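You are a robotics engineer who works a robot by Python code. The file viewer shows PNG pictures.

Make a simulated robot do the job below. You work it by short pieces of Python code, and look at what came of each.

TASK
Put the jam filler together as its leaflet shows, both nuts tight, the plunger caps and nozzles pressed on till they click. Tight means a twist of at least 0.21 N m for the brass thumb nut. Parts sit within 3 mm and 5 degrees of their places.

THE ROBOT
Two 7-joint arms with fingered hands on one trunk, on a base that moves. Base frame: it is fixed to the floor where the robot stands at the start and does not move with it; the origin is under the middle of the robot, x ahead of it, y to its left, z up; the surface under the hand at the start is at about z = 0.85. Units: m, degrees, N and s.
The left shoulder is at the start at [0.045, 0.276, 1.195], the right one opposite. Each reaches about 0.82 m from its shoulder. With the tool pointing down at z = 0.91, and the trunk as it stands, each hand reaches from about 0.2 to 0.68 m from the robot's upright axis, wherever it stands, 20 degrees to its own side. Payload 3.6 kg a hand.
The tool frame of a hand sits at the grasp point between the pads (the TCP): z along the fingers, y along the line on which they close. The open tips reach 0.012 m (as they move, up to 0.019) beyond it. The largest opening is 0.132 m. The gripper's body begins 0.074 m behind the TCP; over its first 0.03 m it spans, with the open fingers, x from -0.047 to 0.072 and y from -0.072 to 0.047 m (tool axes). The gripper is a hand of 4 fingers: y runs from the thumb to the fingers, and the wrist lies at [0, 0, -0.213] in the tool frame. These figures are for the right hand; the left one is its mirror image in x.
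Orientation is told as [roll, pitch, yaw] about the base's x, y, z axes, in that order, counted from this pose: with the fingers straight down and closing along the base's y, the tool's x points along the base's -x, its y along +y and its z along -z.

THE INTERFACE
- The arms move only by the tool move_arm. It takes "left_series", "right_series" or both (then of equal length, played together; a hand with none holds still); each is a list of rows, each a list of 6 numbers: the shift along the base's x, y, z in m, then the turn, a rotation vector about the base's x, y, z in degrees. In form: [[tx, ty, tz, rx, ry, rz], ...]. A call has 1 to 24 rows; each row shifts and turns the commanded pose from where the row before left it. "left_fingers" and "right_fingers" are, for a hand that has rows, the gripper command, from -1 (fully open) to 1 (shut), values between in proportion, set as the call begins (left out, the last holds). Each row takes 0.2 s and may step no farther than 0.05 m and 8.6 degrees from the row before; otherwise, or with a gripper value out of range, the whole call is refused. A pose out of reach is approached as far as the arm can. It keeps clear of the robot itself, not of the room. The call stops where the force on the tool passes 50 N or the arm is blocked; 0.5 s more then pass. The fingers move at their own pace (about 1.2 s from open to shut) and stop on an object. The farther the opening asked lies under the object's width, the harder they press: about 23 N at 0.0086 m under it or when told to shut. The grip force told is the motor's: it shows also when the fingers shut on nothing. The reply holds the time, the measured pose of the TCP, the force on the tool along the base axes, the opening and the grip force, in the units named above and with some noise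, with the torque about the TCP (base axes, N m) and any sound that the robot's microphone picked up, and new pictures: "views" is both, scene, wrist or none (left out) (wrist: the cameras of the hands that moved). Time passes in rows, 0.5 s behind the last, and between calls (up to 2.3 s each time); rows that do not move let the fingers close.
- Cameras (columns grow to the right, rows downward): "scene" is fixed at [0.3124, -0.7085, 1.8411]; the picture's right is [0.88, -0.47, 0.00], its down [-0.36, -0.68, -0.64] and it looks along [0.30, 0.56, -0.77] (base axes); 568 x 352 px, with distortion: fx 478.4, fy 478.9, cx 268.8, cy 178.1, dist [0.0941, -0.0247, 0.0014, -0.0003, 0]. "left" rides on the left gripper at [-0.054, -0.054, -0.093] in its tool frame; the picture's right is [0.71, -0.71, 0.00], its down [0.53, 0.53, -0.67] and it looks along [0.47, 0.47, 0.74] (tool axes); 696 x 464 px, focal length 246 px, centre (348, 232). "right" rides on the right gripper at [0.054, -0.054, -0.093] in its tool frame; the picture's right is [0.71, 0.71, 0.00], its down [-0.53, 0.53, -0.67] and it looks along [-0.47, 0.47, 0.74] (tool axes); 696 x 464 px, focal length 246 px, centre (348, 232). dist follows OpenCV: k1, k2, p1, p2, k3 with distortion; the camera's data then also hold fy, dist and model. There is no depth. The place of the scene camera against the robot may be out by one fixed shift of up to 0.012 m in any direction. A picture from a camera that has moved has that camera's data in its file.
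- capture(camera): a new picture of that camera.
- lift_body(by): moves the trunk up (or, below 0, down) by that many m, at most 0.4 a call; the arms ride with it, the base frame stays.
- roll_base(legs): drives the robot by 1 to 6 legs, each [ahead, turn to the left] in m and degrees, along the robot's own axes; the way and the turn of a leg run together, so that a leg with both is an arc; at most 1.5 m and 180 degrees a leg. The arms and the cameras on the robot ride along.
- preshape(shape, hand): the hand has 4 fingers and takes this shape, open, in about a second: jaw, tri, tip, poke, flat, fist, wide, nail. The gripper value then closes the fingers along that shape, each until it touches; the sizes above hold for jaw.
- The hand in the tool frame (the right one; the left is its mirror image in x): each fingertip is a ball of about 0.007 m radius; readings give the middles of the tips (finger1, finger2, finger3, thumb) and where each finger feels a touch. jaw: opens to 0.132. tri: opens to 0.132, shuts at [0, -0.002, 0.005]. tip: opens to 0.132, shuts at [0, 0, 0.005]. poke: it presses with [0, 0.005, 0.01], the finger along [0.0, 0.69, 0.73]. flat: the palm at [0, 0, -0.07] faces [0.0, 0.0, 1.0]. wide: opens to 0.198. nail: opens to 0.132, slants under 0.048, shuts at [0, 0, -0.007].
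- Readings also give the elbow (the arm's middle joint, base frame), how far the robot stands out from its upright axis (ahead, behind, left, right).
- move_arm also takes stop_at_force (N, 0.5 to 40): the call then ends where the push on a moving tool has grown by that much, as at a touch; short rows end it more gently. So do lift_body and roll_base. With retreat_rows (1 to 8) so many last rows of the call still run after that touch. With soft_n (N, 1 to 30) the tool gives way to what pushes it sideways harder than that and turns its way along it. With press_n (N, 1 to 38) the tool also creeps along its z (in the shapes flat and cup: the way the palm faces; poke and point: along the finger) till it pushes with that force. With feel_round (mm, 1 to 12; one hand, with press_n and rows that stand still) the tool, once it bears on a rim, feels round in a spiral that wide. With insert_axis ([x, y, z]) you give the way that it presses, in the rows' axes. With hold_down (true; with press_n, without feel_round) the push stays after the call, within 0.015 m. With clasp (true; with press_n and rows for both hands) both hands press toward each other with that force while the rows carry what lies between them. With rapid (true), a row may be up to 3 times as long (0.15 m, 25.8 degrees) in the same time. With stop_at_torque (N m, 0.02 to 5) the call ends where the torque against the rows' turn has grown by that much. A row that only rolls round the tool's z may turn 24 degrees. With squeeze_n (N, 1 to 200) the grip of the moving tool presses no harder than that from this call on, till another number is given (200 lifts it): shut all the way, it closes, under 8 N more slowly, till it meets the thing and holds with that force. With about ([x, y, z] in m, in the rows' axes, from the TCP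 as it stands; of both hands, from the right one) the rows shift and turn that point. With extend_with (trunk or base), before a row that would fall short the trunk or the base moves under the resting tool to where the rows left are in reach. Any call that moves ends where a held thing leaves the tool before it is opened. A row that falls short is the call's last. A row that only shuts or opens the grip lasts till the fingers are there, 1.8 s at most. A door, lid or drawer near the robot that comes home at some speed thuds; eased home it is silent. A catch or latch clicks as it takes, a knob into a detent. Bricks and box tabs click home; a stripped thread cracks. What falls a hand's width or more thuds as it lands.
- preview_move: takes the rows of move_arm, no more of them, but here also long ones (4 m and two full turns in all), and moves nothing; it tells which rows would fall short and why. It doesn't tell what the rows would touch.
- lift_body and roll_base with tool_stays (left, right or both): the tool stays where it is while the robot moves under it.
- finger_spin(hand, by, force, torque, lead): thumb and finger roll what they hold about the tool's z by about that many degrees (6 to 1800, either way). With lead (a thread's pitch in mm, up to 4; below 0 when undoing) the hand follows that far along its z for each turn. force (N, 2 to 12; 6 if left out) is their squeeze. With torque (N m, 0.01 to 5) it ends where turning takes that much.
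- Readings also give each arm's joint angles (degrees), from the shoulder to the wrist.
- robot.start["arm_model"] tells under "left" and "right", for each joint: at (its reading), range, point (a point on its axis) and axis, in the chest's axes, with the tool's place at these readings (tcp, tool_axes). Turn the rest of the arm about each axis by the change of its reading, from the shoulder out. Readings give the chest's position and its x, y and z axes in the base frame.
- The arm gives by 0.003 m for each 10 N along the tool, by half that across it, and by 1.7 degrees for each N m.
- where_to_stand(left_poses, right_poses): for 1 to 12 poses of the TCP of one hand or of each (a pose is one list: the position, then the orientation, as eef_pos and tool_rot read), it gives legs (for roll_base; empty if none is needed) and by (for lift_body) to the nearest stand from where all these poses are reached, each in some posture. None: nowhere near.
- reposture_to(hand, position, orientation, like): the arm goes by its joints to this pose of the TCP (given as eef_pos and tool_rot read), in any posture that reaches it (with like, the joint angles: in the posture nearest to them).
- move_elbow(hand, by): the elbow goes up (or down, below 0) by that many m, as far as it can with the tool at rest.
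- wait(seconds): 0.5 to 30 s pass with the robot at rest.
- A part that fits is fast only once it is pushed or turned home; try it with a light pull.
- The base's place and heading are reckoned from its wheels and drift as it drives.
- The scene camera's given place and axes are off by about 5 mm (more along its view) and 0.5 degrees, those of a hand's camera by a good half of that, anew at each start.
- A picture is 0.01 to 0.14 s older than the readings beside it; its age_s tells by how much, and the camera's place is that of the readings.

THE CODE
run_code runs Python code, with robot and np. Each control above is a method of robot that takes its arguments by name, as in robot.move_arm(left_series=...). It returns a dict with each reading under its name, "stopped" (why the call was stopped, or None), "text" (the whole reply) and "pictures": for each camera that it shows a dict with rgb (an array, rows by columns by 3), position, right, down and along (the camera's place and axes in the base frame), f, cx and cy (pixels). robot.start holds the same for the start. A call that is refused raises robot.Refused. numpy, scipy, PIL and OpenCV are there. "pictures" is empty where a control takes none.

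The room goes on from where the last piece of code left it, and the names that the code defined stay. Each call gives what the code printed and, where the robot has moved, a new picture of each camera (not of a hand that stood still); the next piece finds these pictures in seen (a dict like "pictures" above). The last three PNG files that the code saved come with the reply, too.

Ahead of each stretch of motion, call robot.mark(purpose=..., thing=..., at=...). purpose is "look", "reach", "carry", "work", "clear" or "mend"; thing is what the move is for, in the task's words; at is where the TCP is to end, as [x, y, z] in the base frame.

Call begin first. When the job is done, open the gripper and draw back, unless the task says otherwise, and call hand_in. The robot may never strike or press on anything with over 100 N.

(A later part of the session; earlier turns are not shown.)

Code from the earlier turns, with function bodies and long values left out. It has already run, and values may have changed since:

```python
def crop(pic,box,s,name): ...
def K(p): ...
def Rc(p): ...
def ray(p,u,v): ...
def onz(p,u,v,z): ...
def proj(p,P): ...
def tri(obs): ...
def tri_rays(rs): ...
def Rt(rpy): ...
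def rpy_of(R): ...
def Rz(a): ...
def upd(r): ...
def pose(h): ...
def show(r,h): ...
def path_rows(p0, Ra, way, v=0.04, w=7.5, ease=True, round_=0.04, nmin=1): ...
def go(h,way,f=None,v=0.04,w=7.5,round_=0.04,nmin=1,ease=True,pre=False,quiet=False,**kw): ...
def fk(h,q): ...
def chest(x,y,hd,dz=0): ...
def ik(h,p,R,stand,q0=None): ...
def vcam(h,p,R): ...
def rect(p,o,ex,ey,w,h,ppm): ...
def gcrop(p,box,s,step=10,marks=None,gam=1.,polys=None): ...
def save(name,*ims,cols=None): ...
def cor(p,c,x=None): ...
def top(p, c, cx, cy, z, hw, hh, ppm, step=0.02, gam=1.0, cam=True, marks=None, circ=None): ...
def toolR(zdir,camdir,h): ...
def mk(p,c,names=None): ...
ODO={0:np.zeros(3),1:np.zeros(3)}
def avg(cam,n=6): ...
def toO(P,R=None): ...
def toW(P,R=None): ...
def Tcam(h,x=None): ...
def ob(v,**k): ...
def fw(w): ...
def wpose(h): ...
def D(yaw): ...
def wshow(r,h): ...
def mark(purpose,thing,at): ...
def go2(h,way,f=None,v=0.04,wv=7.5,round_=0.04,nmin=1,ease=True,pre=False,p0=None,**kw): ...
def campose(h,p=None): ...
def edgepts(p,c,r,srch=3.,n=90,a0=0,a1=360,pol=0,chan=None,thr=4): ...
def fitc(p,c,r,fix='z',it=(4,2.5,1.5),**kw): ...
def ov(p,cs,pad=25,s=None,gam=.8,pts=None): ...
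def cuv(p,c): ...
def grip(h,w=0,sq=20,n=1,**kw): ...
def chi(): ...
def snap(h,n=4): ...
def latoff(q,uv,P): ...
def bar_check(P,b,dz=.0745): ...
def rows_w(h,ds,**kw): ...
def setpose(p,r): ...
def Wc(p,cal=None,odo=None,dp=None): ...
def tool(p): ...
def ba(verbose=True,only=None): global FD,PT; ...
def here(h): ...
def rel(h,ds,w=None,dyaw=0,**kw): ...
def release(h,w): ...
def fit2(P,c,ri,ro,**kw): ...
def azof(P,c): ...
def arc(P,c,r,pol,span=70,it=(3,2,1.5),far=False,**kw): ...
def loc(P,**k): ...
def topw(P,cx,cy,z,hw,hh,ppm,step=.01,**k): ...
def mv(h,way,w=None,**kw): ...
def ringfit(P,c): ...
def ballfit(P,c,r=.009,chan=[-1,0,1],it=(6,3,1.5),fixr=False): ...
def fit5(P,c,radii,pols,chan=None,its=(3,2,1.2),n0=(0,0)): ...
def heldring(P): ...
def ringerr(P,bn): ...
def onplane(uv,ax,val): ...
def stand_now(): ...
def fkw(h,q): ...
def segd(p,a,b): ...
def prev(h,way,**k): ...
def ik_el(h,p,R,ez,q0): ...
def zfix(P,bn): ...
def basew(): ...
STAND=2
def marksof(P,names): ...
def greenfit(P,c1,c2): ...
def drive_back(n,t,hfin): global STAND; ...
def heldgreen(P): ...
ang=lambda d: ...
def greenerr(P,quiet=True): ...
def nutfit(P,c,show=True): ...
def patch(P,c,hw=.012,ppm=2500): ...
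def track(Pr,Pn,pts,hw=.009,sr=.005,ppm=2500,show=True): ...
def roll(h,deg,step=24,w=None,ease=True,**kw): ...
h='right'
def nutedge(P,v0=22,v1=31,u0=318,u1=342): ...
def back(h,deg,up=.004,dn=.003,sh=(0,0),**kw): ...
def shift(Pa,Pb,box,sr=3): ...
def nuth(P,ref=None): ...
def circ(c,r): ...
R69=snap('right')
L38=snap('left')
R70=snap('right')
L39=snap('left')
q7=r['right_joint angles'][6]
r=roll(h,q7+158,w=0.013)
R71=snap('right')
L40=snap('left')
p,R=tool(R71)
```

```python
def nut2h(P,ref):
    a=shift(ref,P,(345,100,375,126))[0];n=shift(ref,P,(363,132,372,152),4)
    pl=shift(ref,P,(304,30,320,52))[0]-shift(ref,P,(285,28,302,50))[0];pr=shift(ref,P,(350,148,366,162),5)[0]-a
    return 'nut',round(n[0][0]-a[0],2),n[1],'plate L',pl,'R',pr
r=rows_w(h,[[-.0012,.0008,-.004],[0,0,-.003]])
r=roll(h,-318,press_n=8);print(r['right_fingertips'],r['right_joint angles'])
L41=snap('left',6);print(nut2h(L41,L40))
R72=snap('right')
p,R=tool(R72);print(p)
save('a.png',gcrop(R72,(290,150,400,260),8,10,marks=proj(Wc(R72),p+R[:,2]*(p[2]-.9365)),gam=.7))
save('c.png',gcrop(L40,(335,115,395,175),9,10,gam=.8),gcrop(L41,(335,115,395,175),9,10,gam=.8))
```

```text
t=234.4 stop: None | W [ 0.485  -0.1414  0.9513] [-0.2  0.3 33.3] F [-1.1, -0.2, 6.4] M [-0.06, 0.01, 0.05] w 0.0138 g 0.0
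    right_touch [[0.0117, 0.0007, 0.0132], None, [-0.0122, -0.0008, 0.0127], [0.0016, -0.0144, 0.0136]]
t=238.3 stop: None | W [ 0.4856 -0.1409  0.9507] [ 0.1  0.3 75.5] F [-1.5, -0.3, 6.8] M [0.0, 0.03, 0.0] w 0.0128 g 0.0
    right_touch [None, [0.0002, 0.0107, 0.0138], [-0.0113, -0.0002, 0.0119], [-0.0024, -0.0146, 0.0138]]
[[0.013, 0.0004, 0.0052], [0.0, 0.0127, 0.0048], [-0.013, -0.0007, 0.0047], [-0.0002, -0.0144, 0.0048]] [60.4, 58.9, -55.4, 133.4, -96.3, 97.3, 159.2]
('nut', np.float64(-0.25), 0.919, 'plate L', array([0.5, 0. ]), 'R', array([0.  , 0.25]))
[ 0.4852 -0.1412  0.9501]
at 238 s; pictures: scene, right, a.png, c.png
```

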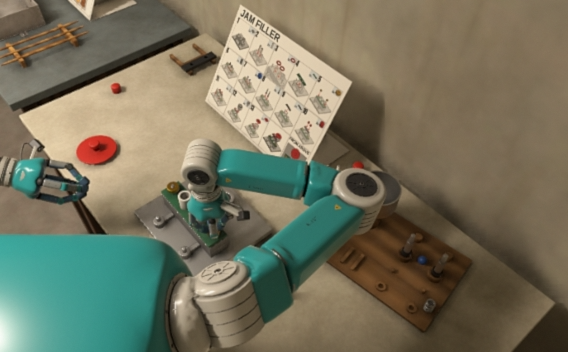

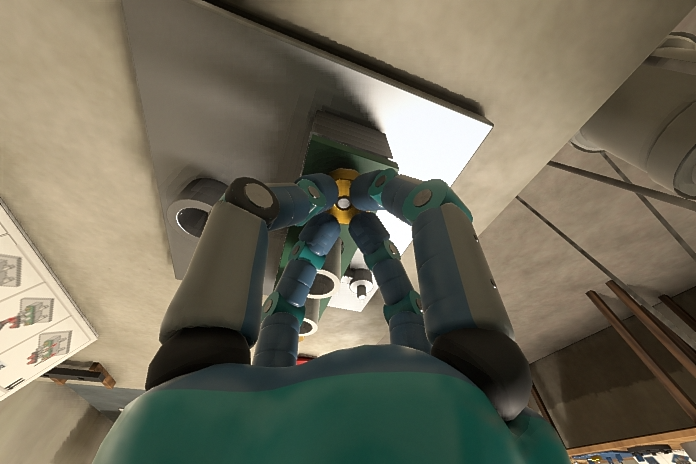

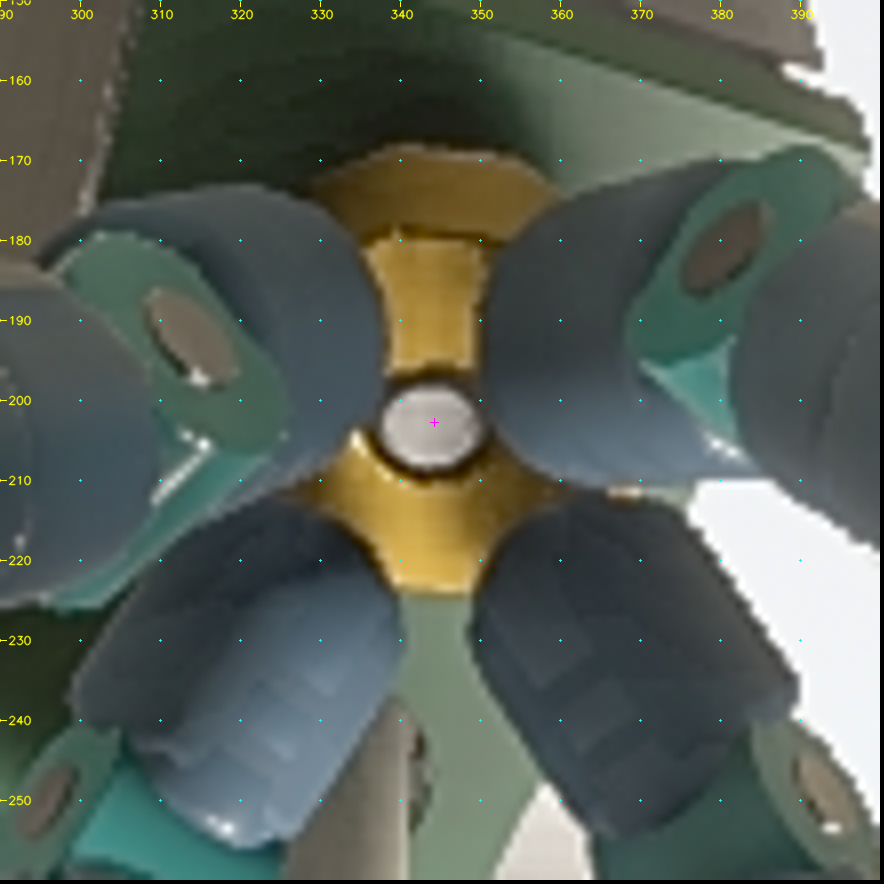

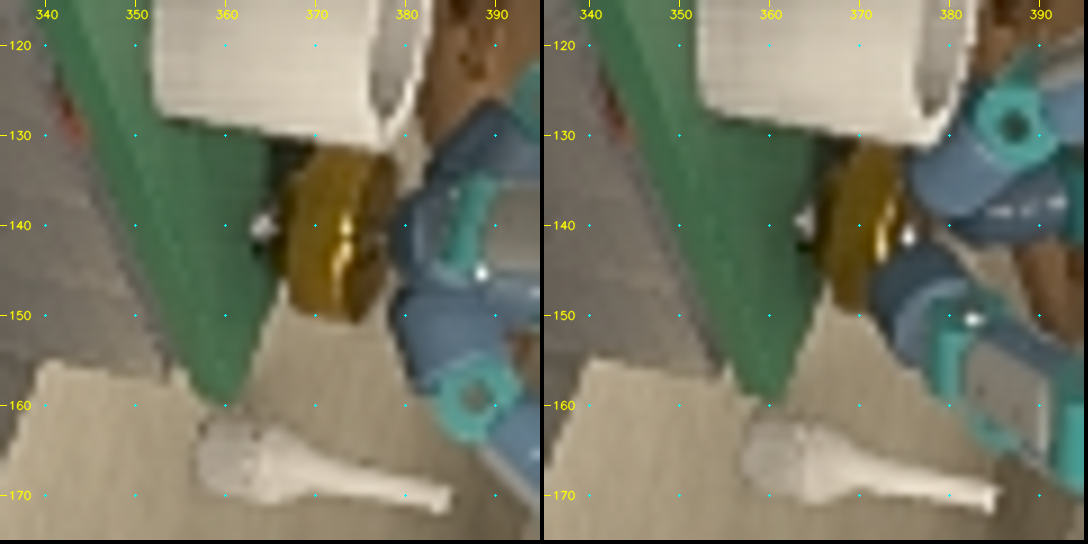

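```python
for i in range(2):
    r=back(h,318,up=.0065,dn=.0045)
    if r['stopped']: break
    r=roll(h,-318,press_n=8);print(r['right_fingertips'],r['right_joint angles'])
    L42=snap('left',6);print(nut2h(L42,L40))
    if r['stopped']: break
R73=snap('right')
p,R=tool(R73);print(p)
save('a.png',gcrop(R73,(290,150,400,260),8,10,marks=proj(Wc(R73),p+R[:,2]*(p[2]-.9365)),gam=.7))
save('c.png',gcrop(L40,(290,0,390,180),5.5,10,gam=.7),gcrop(L42,(290,0,390,180),5.5,10,gam=.7))
```

```text
t=242.1 stop: None | W [ 0.4866 -0.1398  0.9499] [ 0.1  0.3 33.8] F [1.1, -0.1, 1.6] M [-0.01, 0.01, 0.0] w 0.0133 g 0.1
    right_touch [None, [-0.0002, 0.0115, 0.0133], None, [0.0002, -0.0145, 0.0134]]
t=245.9 stop: None | W [ 0.4861 -0.141   0.9495] [ 0.   0.2 75.8] F [-0.9, -3.1, 5.7] M [-0.01, 0.04, 0.01] w 0.0133 g 0.1
    right_touch [[0.0121, 0.0001, 0.0128], [-0.0011, 0.0126, 0.0126], [-0.0111, 0.0002, 0.0126], None]
[[0.013, 0.0004, 0.0052], [0.0001, 0.0143, 0.0054], [-0.0121, -0.0003, 0.005], [0.0001, -0.0126, 0.0051]] [54.5, 55.1, -48.6, 133.0, -98.7, 103.7, 157.8]
('nut', np.float64(-0.75), 0.804, 'plate L', array([ 0.5 , -0.25]), 'R', array([0.   , 0.125]))
t=249.6 stop: None | W [ 0.4867 -0.1411  0.9512] [-0.1 -0.1 33.8] F [0.3, -0.1, 3.1] M [0.03, 0.0, -0.01] w 0.0129 g 0.1
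    right_touch [None, [-0.0004, 0.0132, 0.0125], [-0.0129, -0.0007, 0.0126], None]
t=253.5 stop: None | W [ 0.4851 -0.1414  0.9488] [ 0.1  0.2 75.9] F [1.1, -2.4, 7.8] M [-0.02, 0.01, 0.04] w 0.0123 g 0.1
    right_touch [[0.0117, -0.0011, 0.0124], [-0.0013, 0.0119, 0.0133], [-0.0102, -0.0007, 0.0128], [-0.0006, -0.014, 0.0128]]
[[0.013, 0.0004, 0.0052], [-0.0003, 0.0138, 0.0052], [-0.0114, 0.0001, 0.0051], [0.0001, -0.0126, 0.0051]] [52.0, 53.4, -46.1, 132.9, -100.0, 105.9, 157.3]
('nut', np.float64(-1.25), 0.726, 'plate L', array([0.25, 0.  ]), 'R', array([0.   , 0.125]))
[ 0.4858 -0.1418  0.9489]
at 254 s; pictures: scene, a.png, c.png
```

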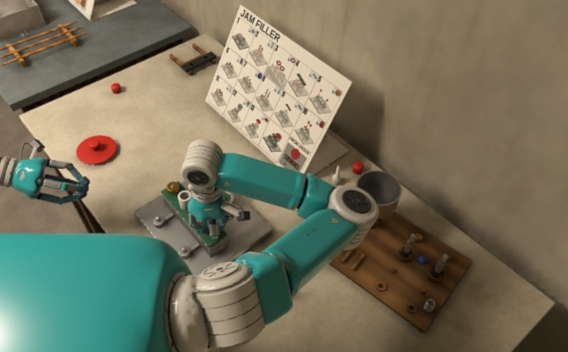

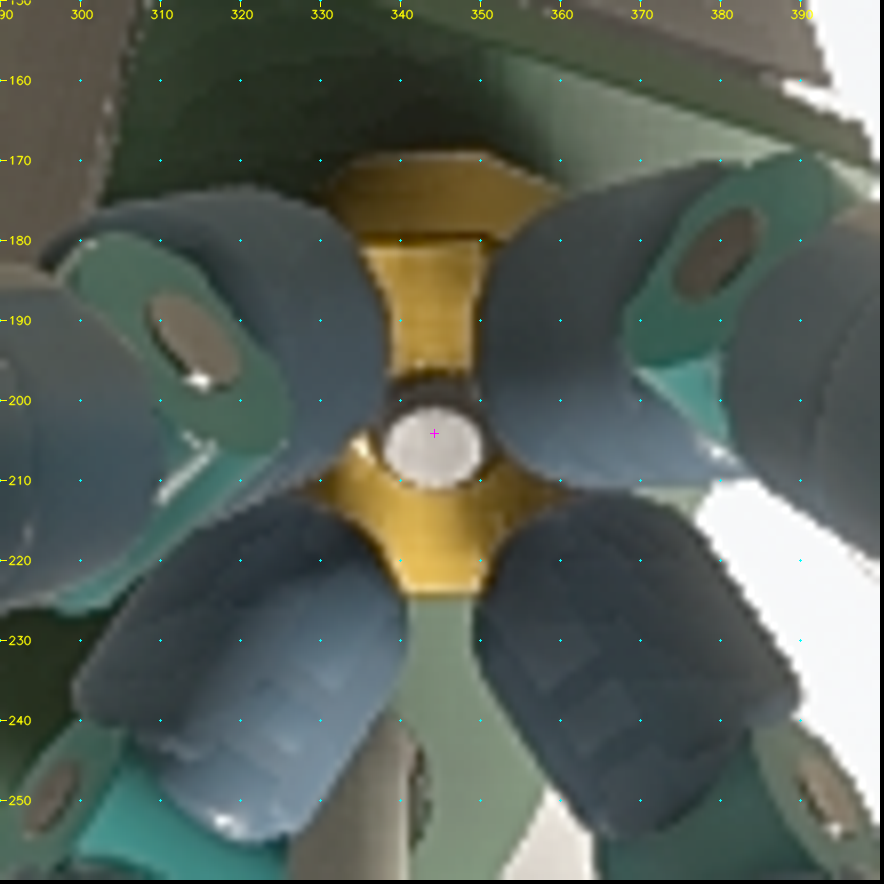

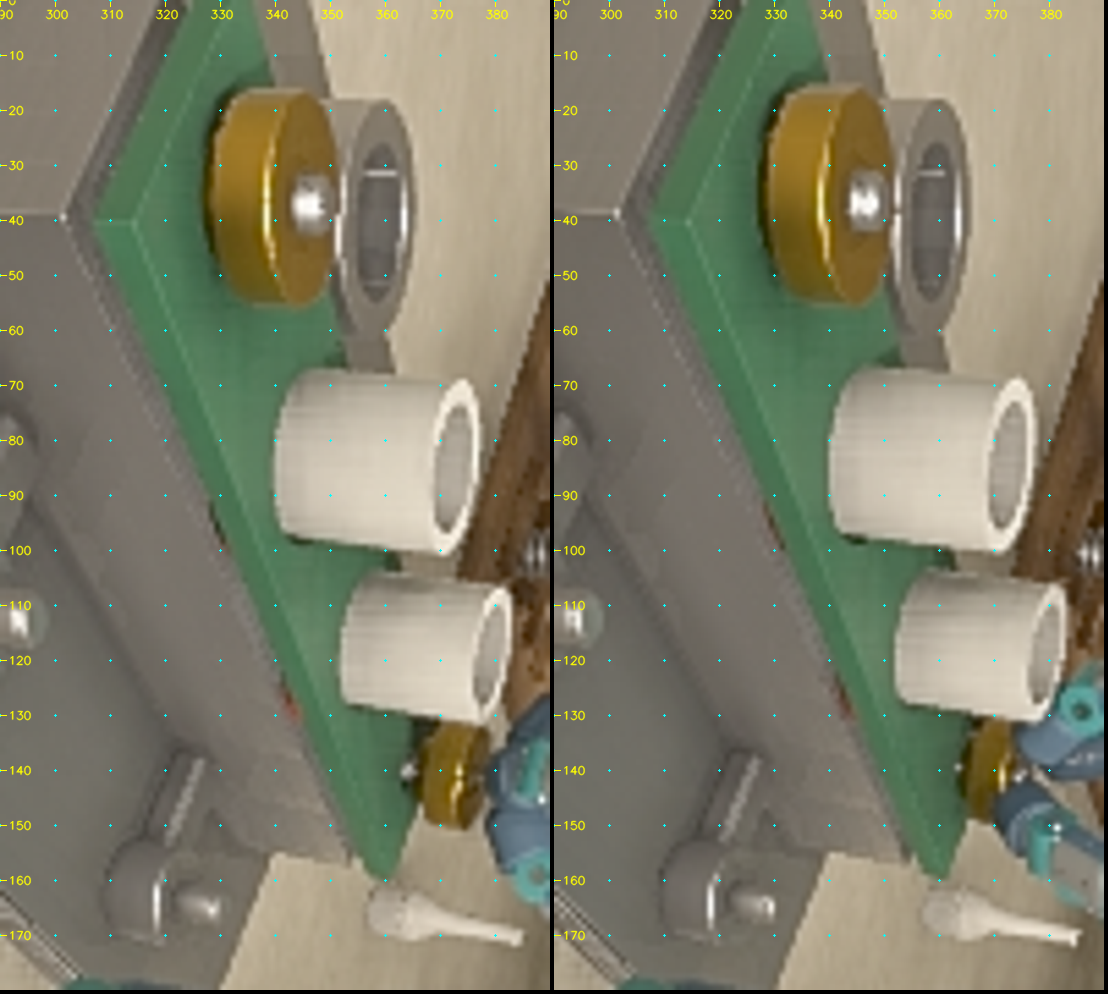

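```python
r=back(h,318,up=.0065,dn=.0045)
r=roll(h,-318,press_n=8);print(r['right_fingertips'],r['right_joint angles'])
L43=snap('left',6);print(nut2h(L43,L40))
R74=snap('right')
p,R=tool(R74);print(p)
save('a.png',gcrop(R74,(290,150,400,260),8,10,marks=proj(Wc(R74),p+R[:,2]*(p[2]-.9365)),gam=.7))
save('c.png',gcrop(L40,(290,0,390,180),5.5,10,gam=.7),gcrop(L43,(290,0,390,180),5.5,10,gam=.7))
```

```text
t=257.3 stop: None | W [ 0.4854 -0.1414  0.9486] [ 0.   0.  33.7] F [0.6, -0.4, 3.0] M [-0.01, -0.02, -0.02] w 0.013 g 0.0
    right_touch [None, [0.0007, 0.0116, 0.013], [-0.0122, -0.0001, 0.0125], [0.0001, -0.0138, 0.0122]]
t=261.2 stop: None | W [ 0.4851 -0.1407  0.9473] [ 0.   0.3 75.9] F [-1.0, -1.2, 7.4] M [0.0, 0.02, 0.02] w 0.0122 g 0.0
    right_touch [[0.0131, -0.0034, 0.0129], [-0.0007, 0.0126, 0.0133], [-0.0118, 0.0002, 0.0126], None]
[[0.014, 0.0005, 0.0059], [0.0003, 0.014, 0.0053], [-0.013, -0.0003, 0.0051], [-0.0005, -0.0134, 0.005]] [52.2, 53.6, -46.9, 133.0, -100.4, 105.4, 157.4]
('nut', np.float64(-2.38), 0.611, 'plate L', array([0.375, 0.   ]), 'R', array([0.   , 0.125]))
[ 0.4851 -0.1414  0.9465]
at 261 s; pictures: scene, a.png, c.png
```

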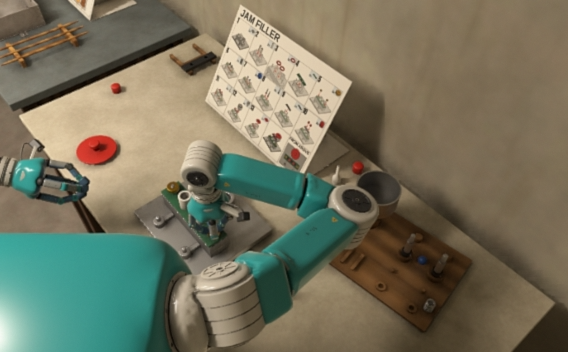

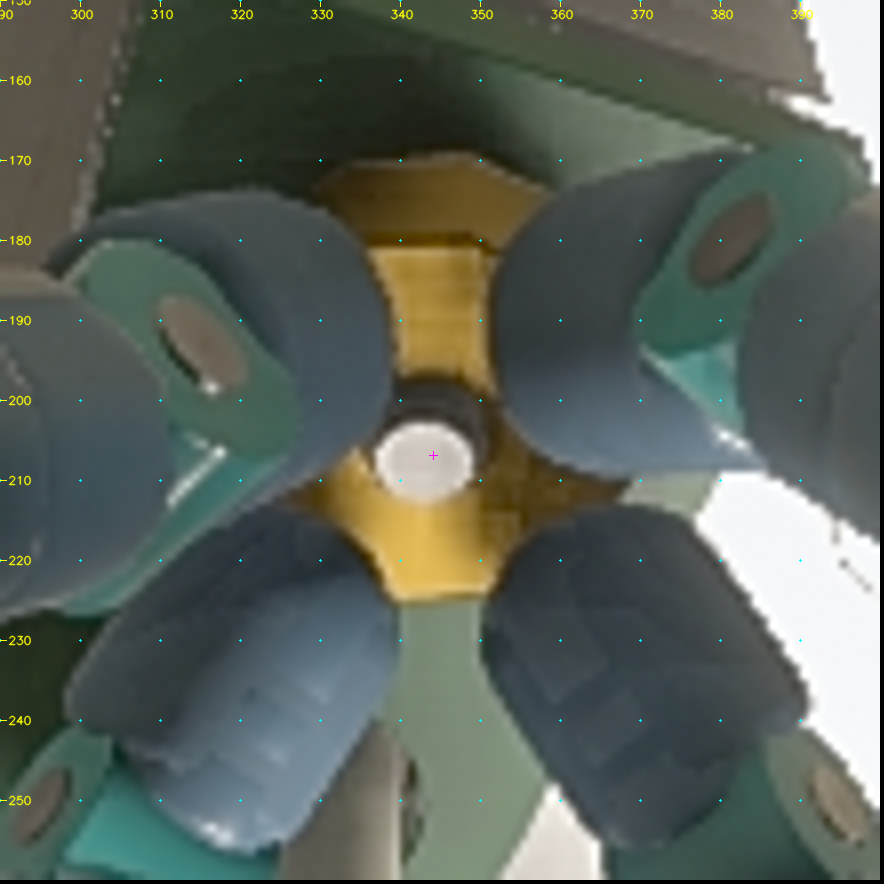

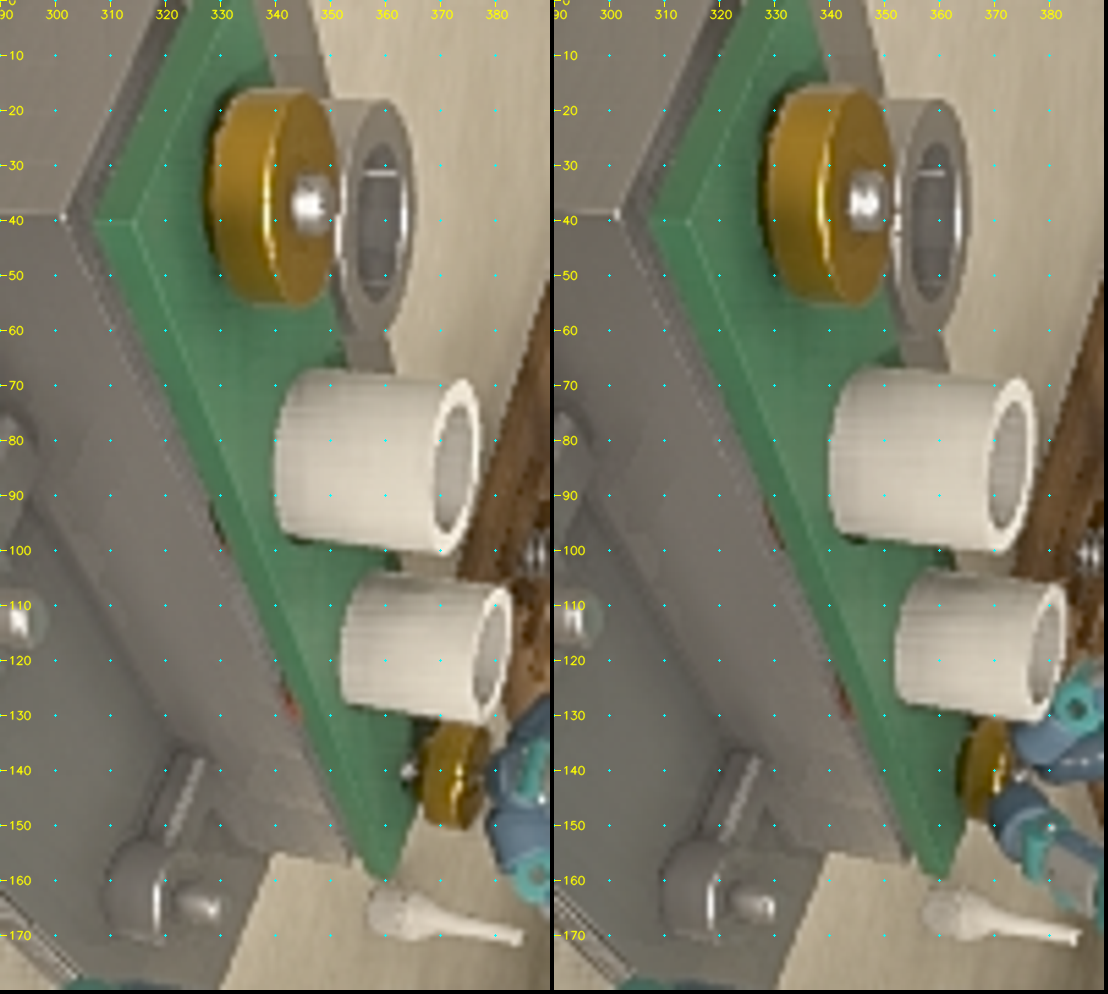

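```python
r=back(h,318,up=.0065,dn=.0045)
r=roll(h,-318,step=15,press_n=9,stop_at_torque=0.07);print(r['right_fingertips'],r['right_joint angles'])
L44=snap('left',6);print(nut2h(L44,L40))
R75=snap('right')
p,R=tool(R75);print(p)
save('a.png',gcrop(R75,(290,150,400,260),8,10,marks=proj(Wc(R75),p+R[:,2]*(p[2]-.9365)),gam=.7))
save('c.png',gcrop(L40,(290,0,390,180),5.5,10,gam=.7),gcrop(L44,(290,0,390,180),5.5,10,gam=.7))
```

```text
t=265.0 stop: None | W [ 0.486  -0.142   0.9472] [ 0.   0.2 33.6] F [0.9, -0.1, 4.8] M [0.01, 0.0, 0.0] w 0.0121 g 0.1
    right_touch [[0.012, -0.001, 0.0122], None, [-0.0125, -0.0006, 0.0127], None]
t=270.1 stop: None | W [ 0.485  -0.1419  0.9461] [ 0.2 -0.1 76. ] F [-1.3, -2.0, 9.5] M [0.0, 0.07, 0.04] w 0.0138 g 0.1
    right_touch [[0.0126, 0.0013, 0.0131], [-0.0009, 0.0105, 0.0134], [-0.0112, -0.0006, 0.0127], [0.0009, -0.0133, 0.013]]
[[0.014, -0.0007, 0.0064], [0.0001, 0.0134, 0.0051], [-0.013, -0.0003, 0.0051], [-0.0002, -0.013, 0.0055]] [52.2, 54.0, -47.2, 133.3, -100.5, 104.7, 157.4]
('nut', np.float64(-3.0), 0.594, 'plate L', array([0.5  , 0.875]), 'R', array([ 0.125, -0.125]))
[ 0.4852 -0.142   0.9461]
at 270 s; pictures: scene, a.png, c.png
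```

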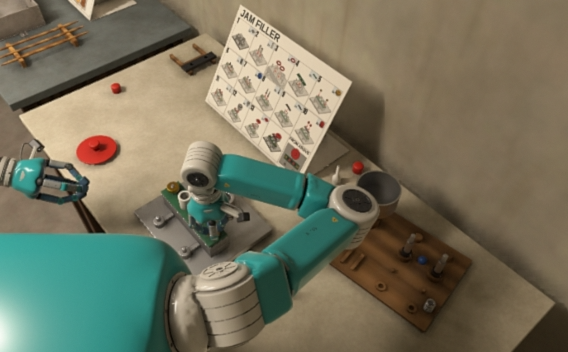

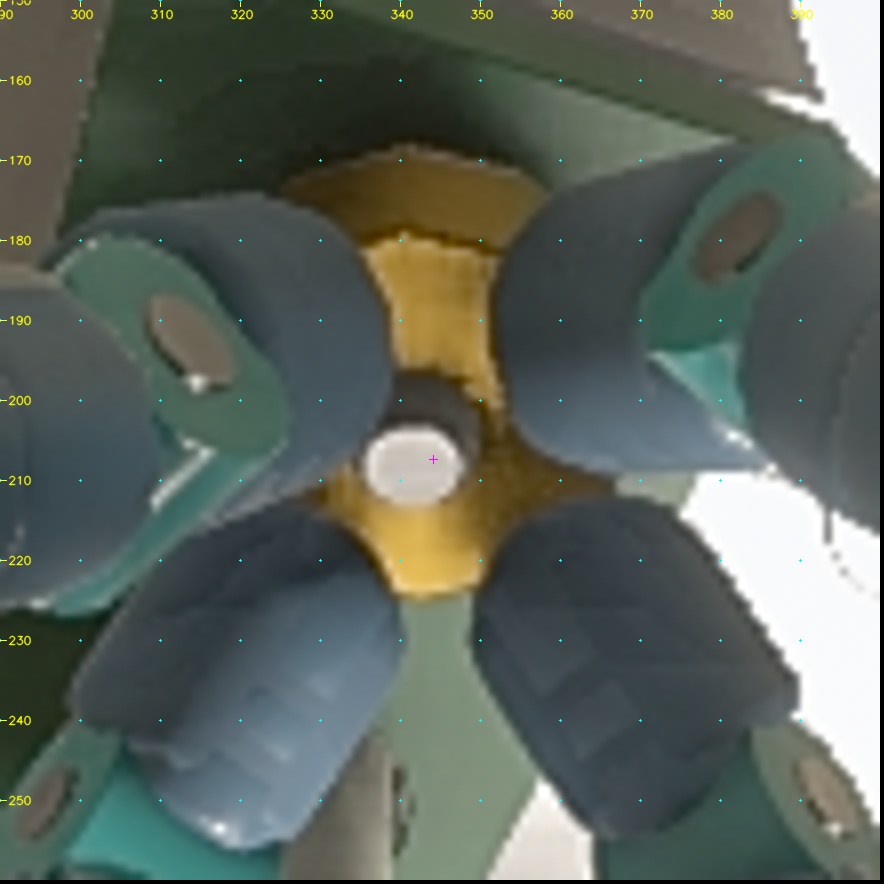

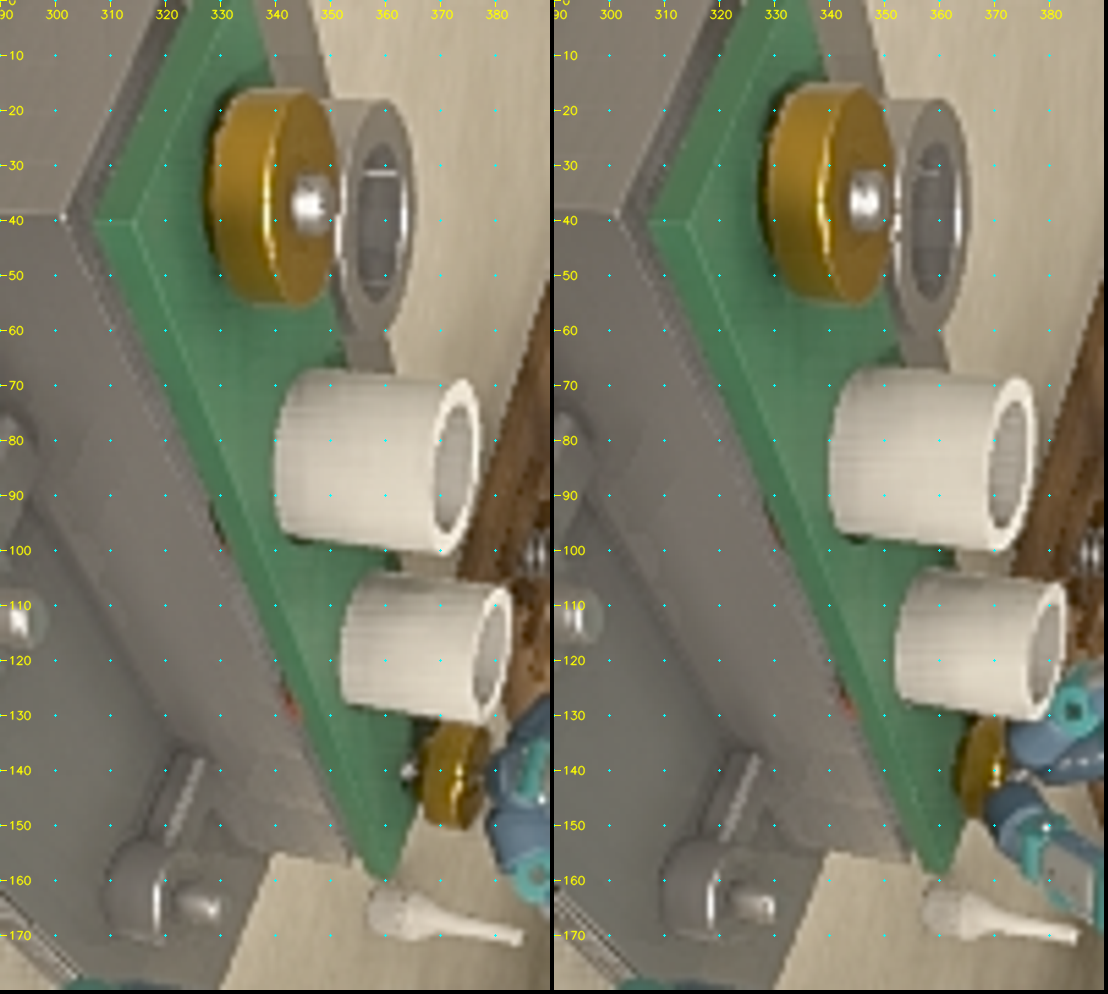

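```python
Q=Rz(-np.degrees(ODO[STAND][2]))
s_=Q@[.0006,.0012,0]
rows=[[0,0,.006,0,0,0]]+[[0,0,0,0,0,a] for a in (14,21,21,21,10)]+[[float(s_[0]),float(s_[1]),-.003,0,0,0]]
r=upd(robot.move_arm(right_series=rows,right_fingers=fw(.037),squeeze_n=200));wshow(r,h);print(r['right_fingertips'])
R76=snap('right');p,R=tool(R76);print(p)
save('a.png',gcrop(R76,(240,110,450,300),5,10,marks=proj(Wc(R76),p+R[:,2]*(p[2]-.9365)),gam=.7))
print(nutfit(R76,[0.4858,-0.1406,0.9333]))
```

```text
t=271.9 stop: None | W [ 0.4864 -0.1396  0.9458] [  0.1   0.  162.7] F [-0.5, 0.5, 0.3] M [0.01, 0.03, 0.04] w 0.0374 g 0.1
[[0.0255, 0.0, 0.0044], [0.0002, 0.0262, 0.0049], [-0.0261, -0.0004, 0.0048], [0.0003, -0.0244, 0.0052]]
[ 0.487  -0.1398  0.9464]
Traceback (most recent call last):
  File "code96", line 3, in nutfit
    a=arc(P,c,.01374,-1,far=True,span=100,it=(8,4,2),chan=BRS)
  File "code38", line 4, in arc
    az=azof(P,np.array(c))+(180 if far else 0);return fitc(P,c,r,fix='zr',pol=pol,a0=az-span,a1=az+span,it=it,**kw)
                                                      ~~~~^^^^^^^^^^^^^^^^^^^^^^^^^^^^^^^^^^^^^^^^^^^^^^^^^^^^^^^^^
  File "code22", line 22, in fitc
    E=edgepts(p,c,r,sr,**kw)
  File "code22", line 8, in edgepts
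    U=proj(q,circ(c,r,n,a0,a1));U2=proj(q,circ(c,r*1.02,n,a0,a1));T=proj(q,circ(c,r,n,a0+1,a1+1))-U
             ~~~~^^^^^^^^^^^^^
TypeError: circ() takes 2 positional arguments but 5 were given
at 272 s; pictures: scene, right, a.png
```

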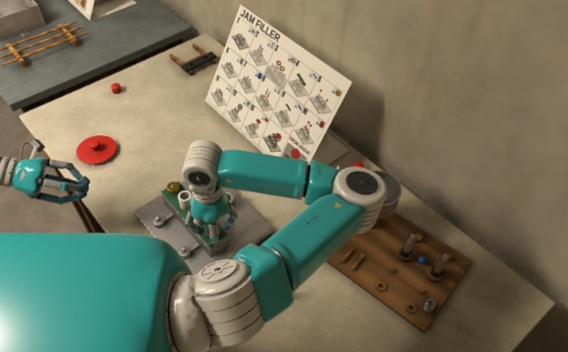

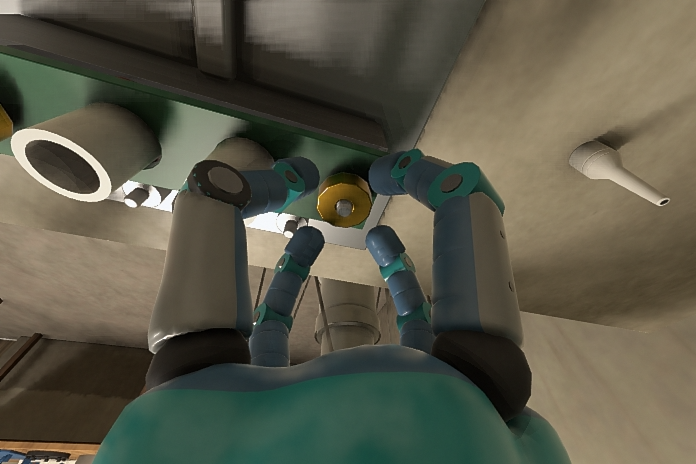

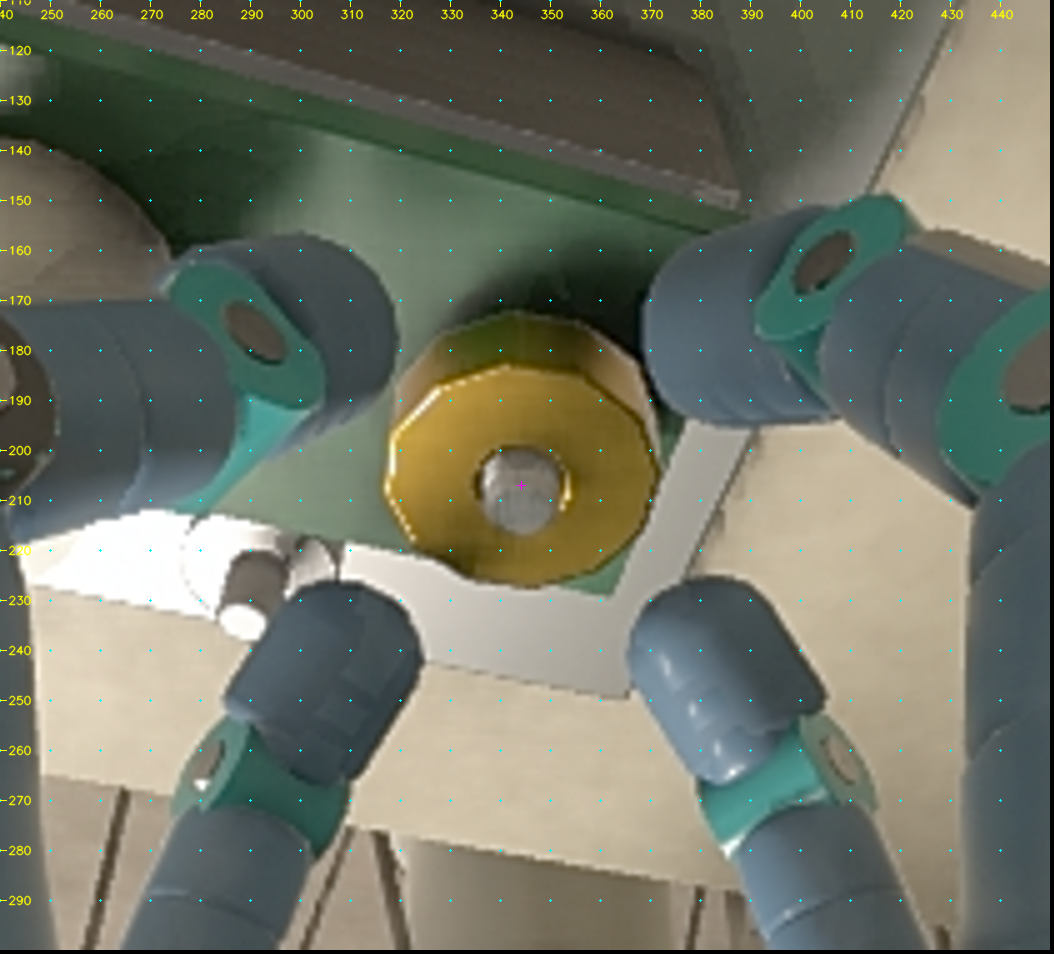

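```python
def circ(c,r,n=90,a0=0,a1=360):
    a=np.radians(np.linspace(a0,a1,n));return np.array(c,float)+np.c_[r*np.cos(a),r*np.sin(a),0*a]
c=nutfit(R76,onz(Wc(R76),344.3,206,0.9333));print(c,onz(Wc(R76),344.2,211.3,0.9365))
p,R=tool(R76);d=np.r_[c[:2],0.9345]-p;d[:2]*=.85;print(d)
r=rows_w(h,[d*[1,1,.2],d*[0,0,.5],d*[0,0,.3]])
r=grip(h,0,200);print(r['right_fingertips'])
R77=snap('right');L45=snap('left');p,R=tool(R77);print(p)
save('a.png',gcrop(R77,(240,110,450,300),5,10,marks=proj(Wc(R77),p+R[:,2]*(p[2]-.9365)),gam=.7))
save('c.png',gcrop(L45,(335,95,435,185),10,10,gam=.8))
```

```text
(array([ 0.485 , -0.1407,  0.9333]), 0.01374, 90, 0.2) (array([ 0.485 , -0.1404,  0.9333]), np.float64(0.004848460976617817), 53, 0.06)
[ 0.485  -0.1405  0.9333] [ 0.4846 -0.141   0.9365]
[-0.0016 -0.0006 -0.0119]
t=272.8 stop: None | W [ 0.4857 -0.1413  0.9337] [  0.    0.  162.5] F [0.1, -0.1, -0.1] M [-0.01, -0.02, -0.01] w 0.0374 g 0.1
t=273.9 stop: None | W [ 0.486  -0.1413  0.9338] [ -0.1   0.  162.5] F [-0.6, 0.0, 0.1] M [0.03, 0.0, 0.06] w 0.0223 g 17.4
    right_touch [[0.0144, 0.0009, 0.0047], [-0.0007, 0.014, 0.0063], [-0.0128, -0.0006, 0.005], [0.0009, -0.014, 0.0047]]
[[0.0185, -0.0005, 0.0046], [0.0001, 0.0184, 0.0063], [-0.0172, -0.0005, 0.0051], [-0.0001, -0.0186, 0.0052]]
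[ 0.4859 -0.1409  0.9333]
at 274 s; pictures: scene, right, a.png, c.png
```

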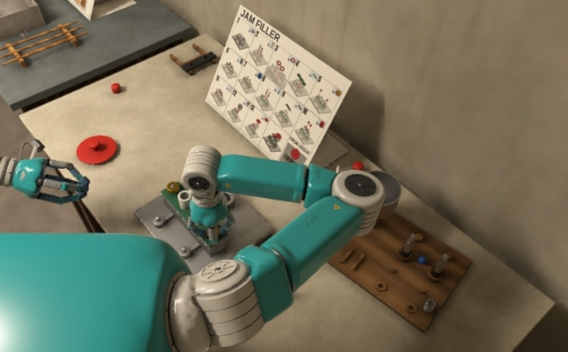

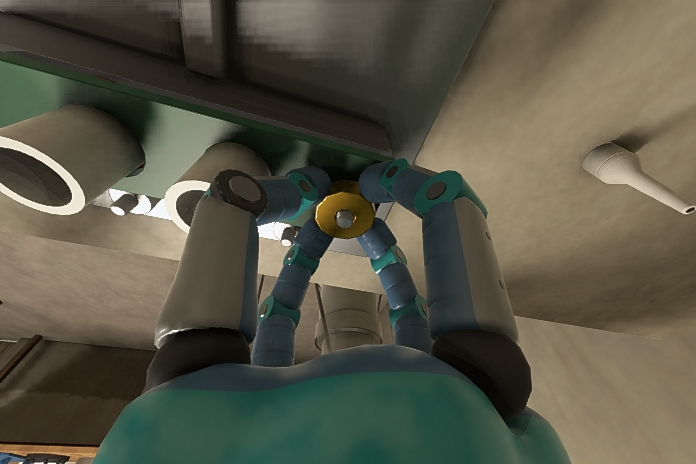

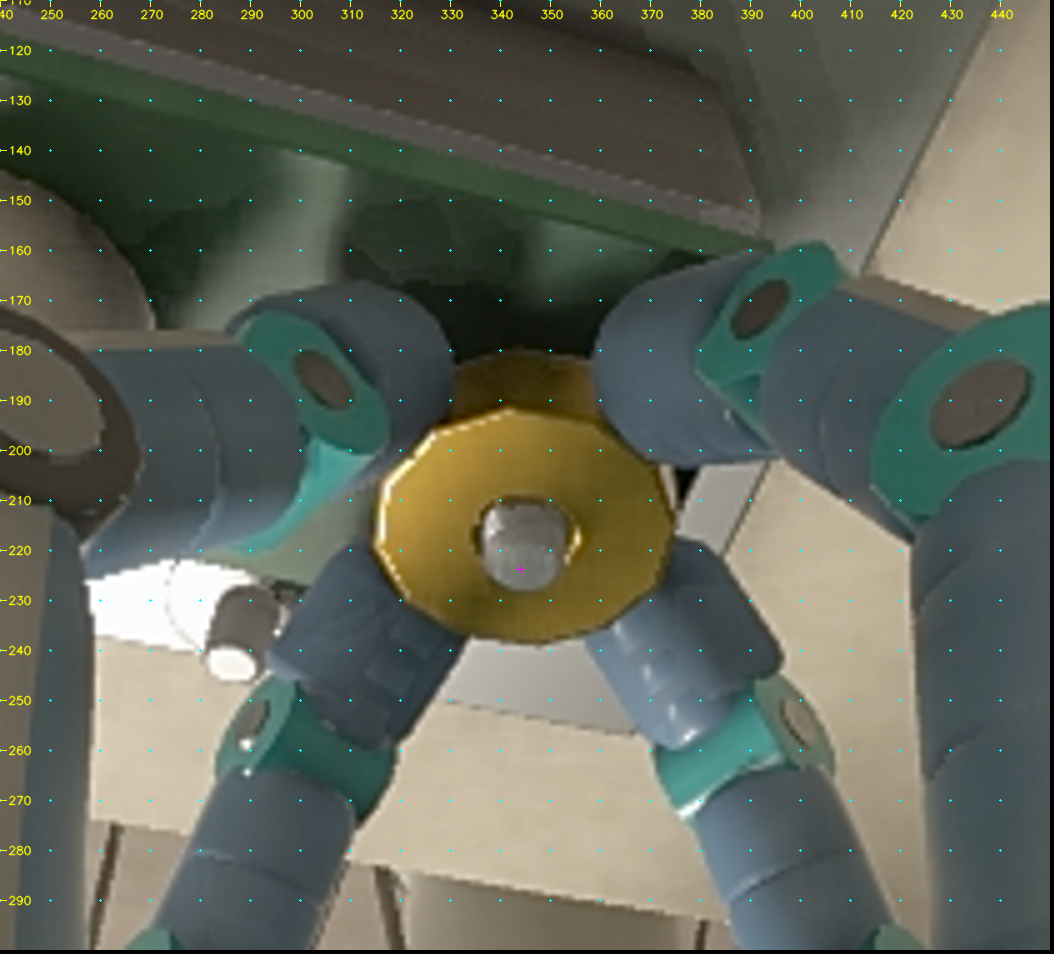

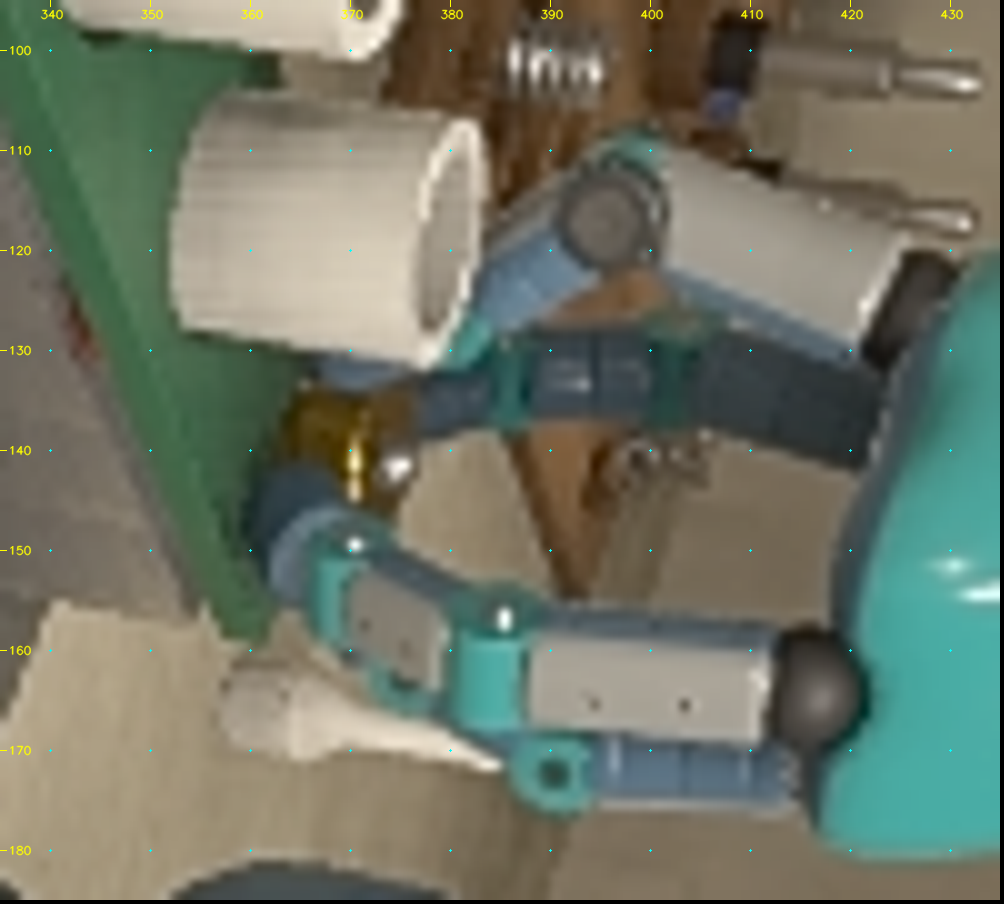

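```python
r=roll(h,-36,step=3,ease=False,stop_at_torque=0.22);print(r['right_fingertips'])
R78=snap('right');L46=snap('left');p,R=tool(R78);print(p)
save('a.png',gcrop(R78,(240,110,450,300),5,10,gam=.7))
save('c.png',gcrop(L44,(290,0,390,180),5.5,10,gam=.7),gcrop(L46,(290,0,390,180),5.5,10,gam=.7))
```

```text
t=278.0 stop: None | W [ 0.4849 -0.1412  0.9335] [  0.    0.  126.8] F [0.4, 3.6, -3.0] M [0.0, -0.01, 0.19] w 0.0226 g 23.2
    right_touch [[0.0148, 0.0008, 0.0041], [-0.0011, 0.0142, 0.0052], [-0.0134, -0.0008, 0.0042], [0.001, -0.0136, 0.005]]
[[0.0182, -0.0002, 0.0053], [0.0001, 0.0168, 0.0052], [-0.0168, -0.0003, 0.0039], [-0.0001, -0.0169, 0.0047]]
[ 0.4846 -0.1407  0.9326]
at 278 s; pictures: scene, right, a.png, c.png
```

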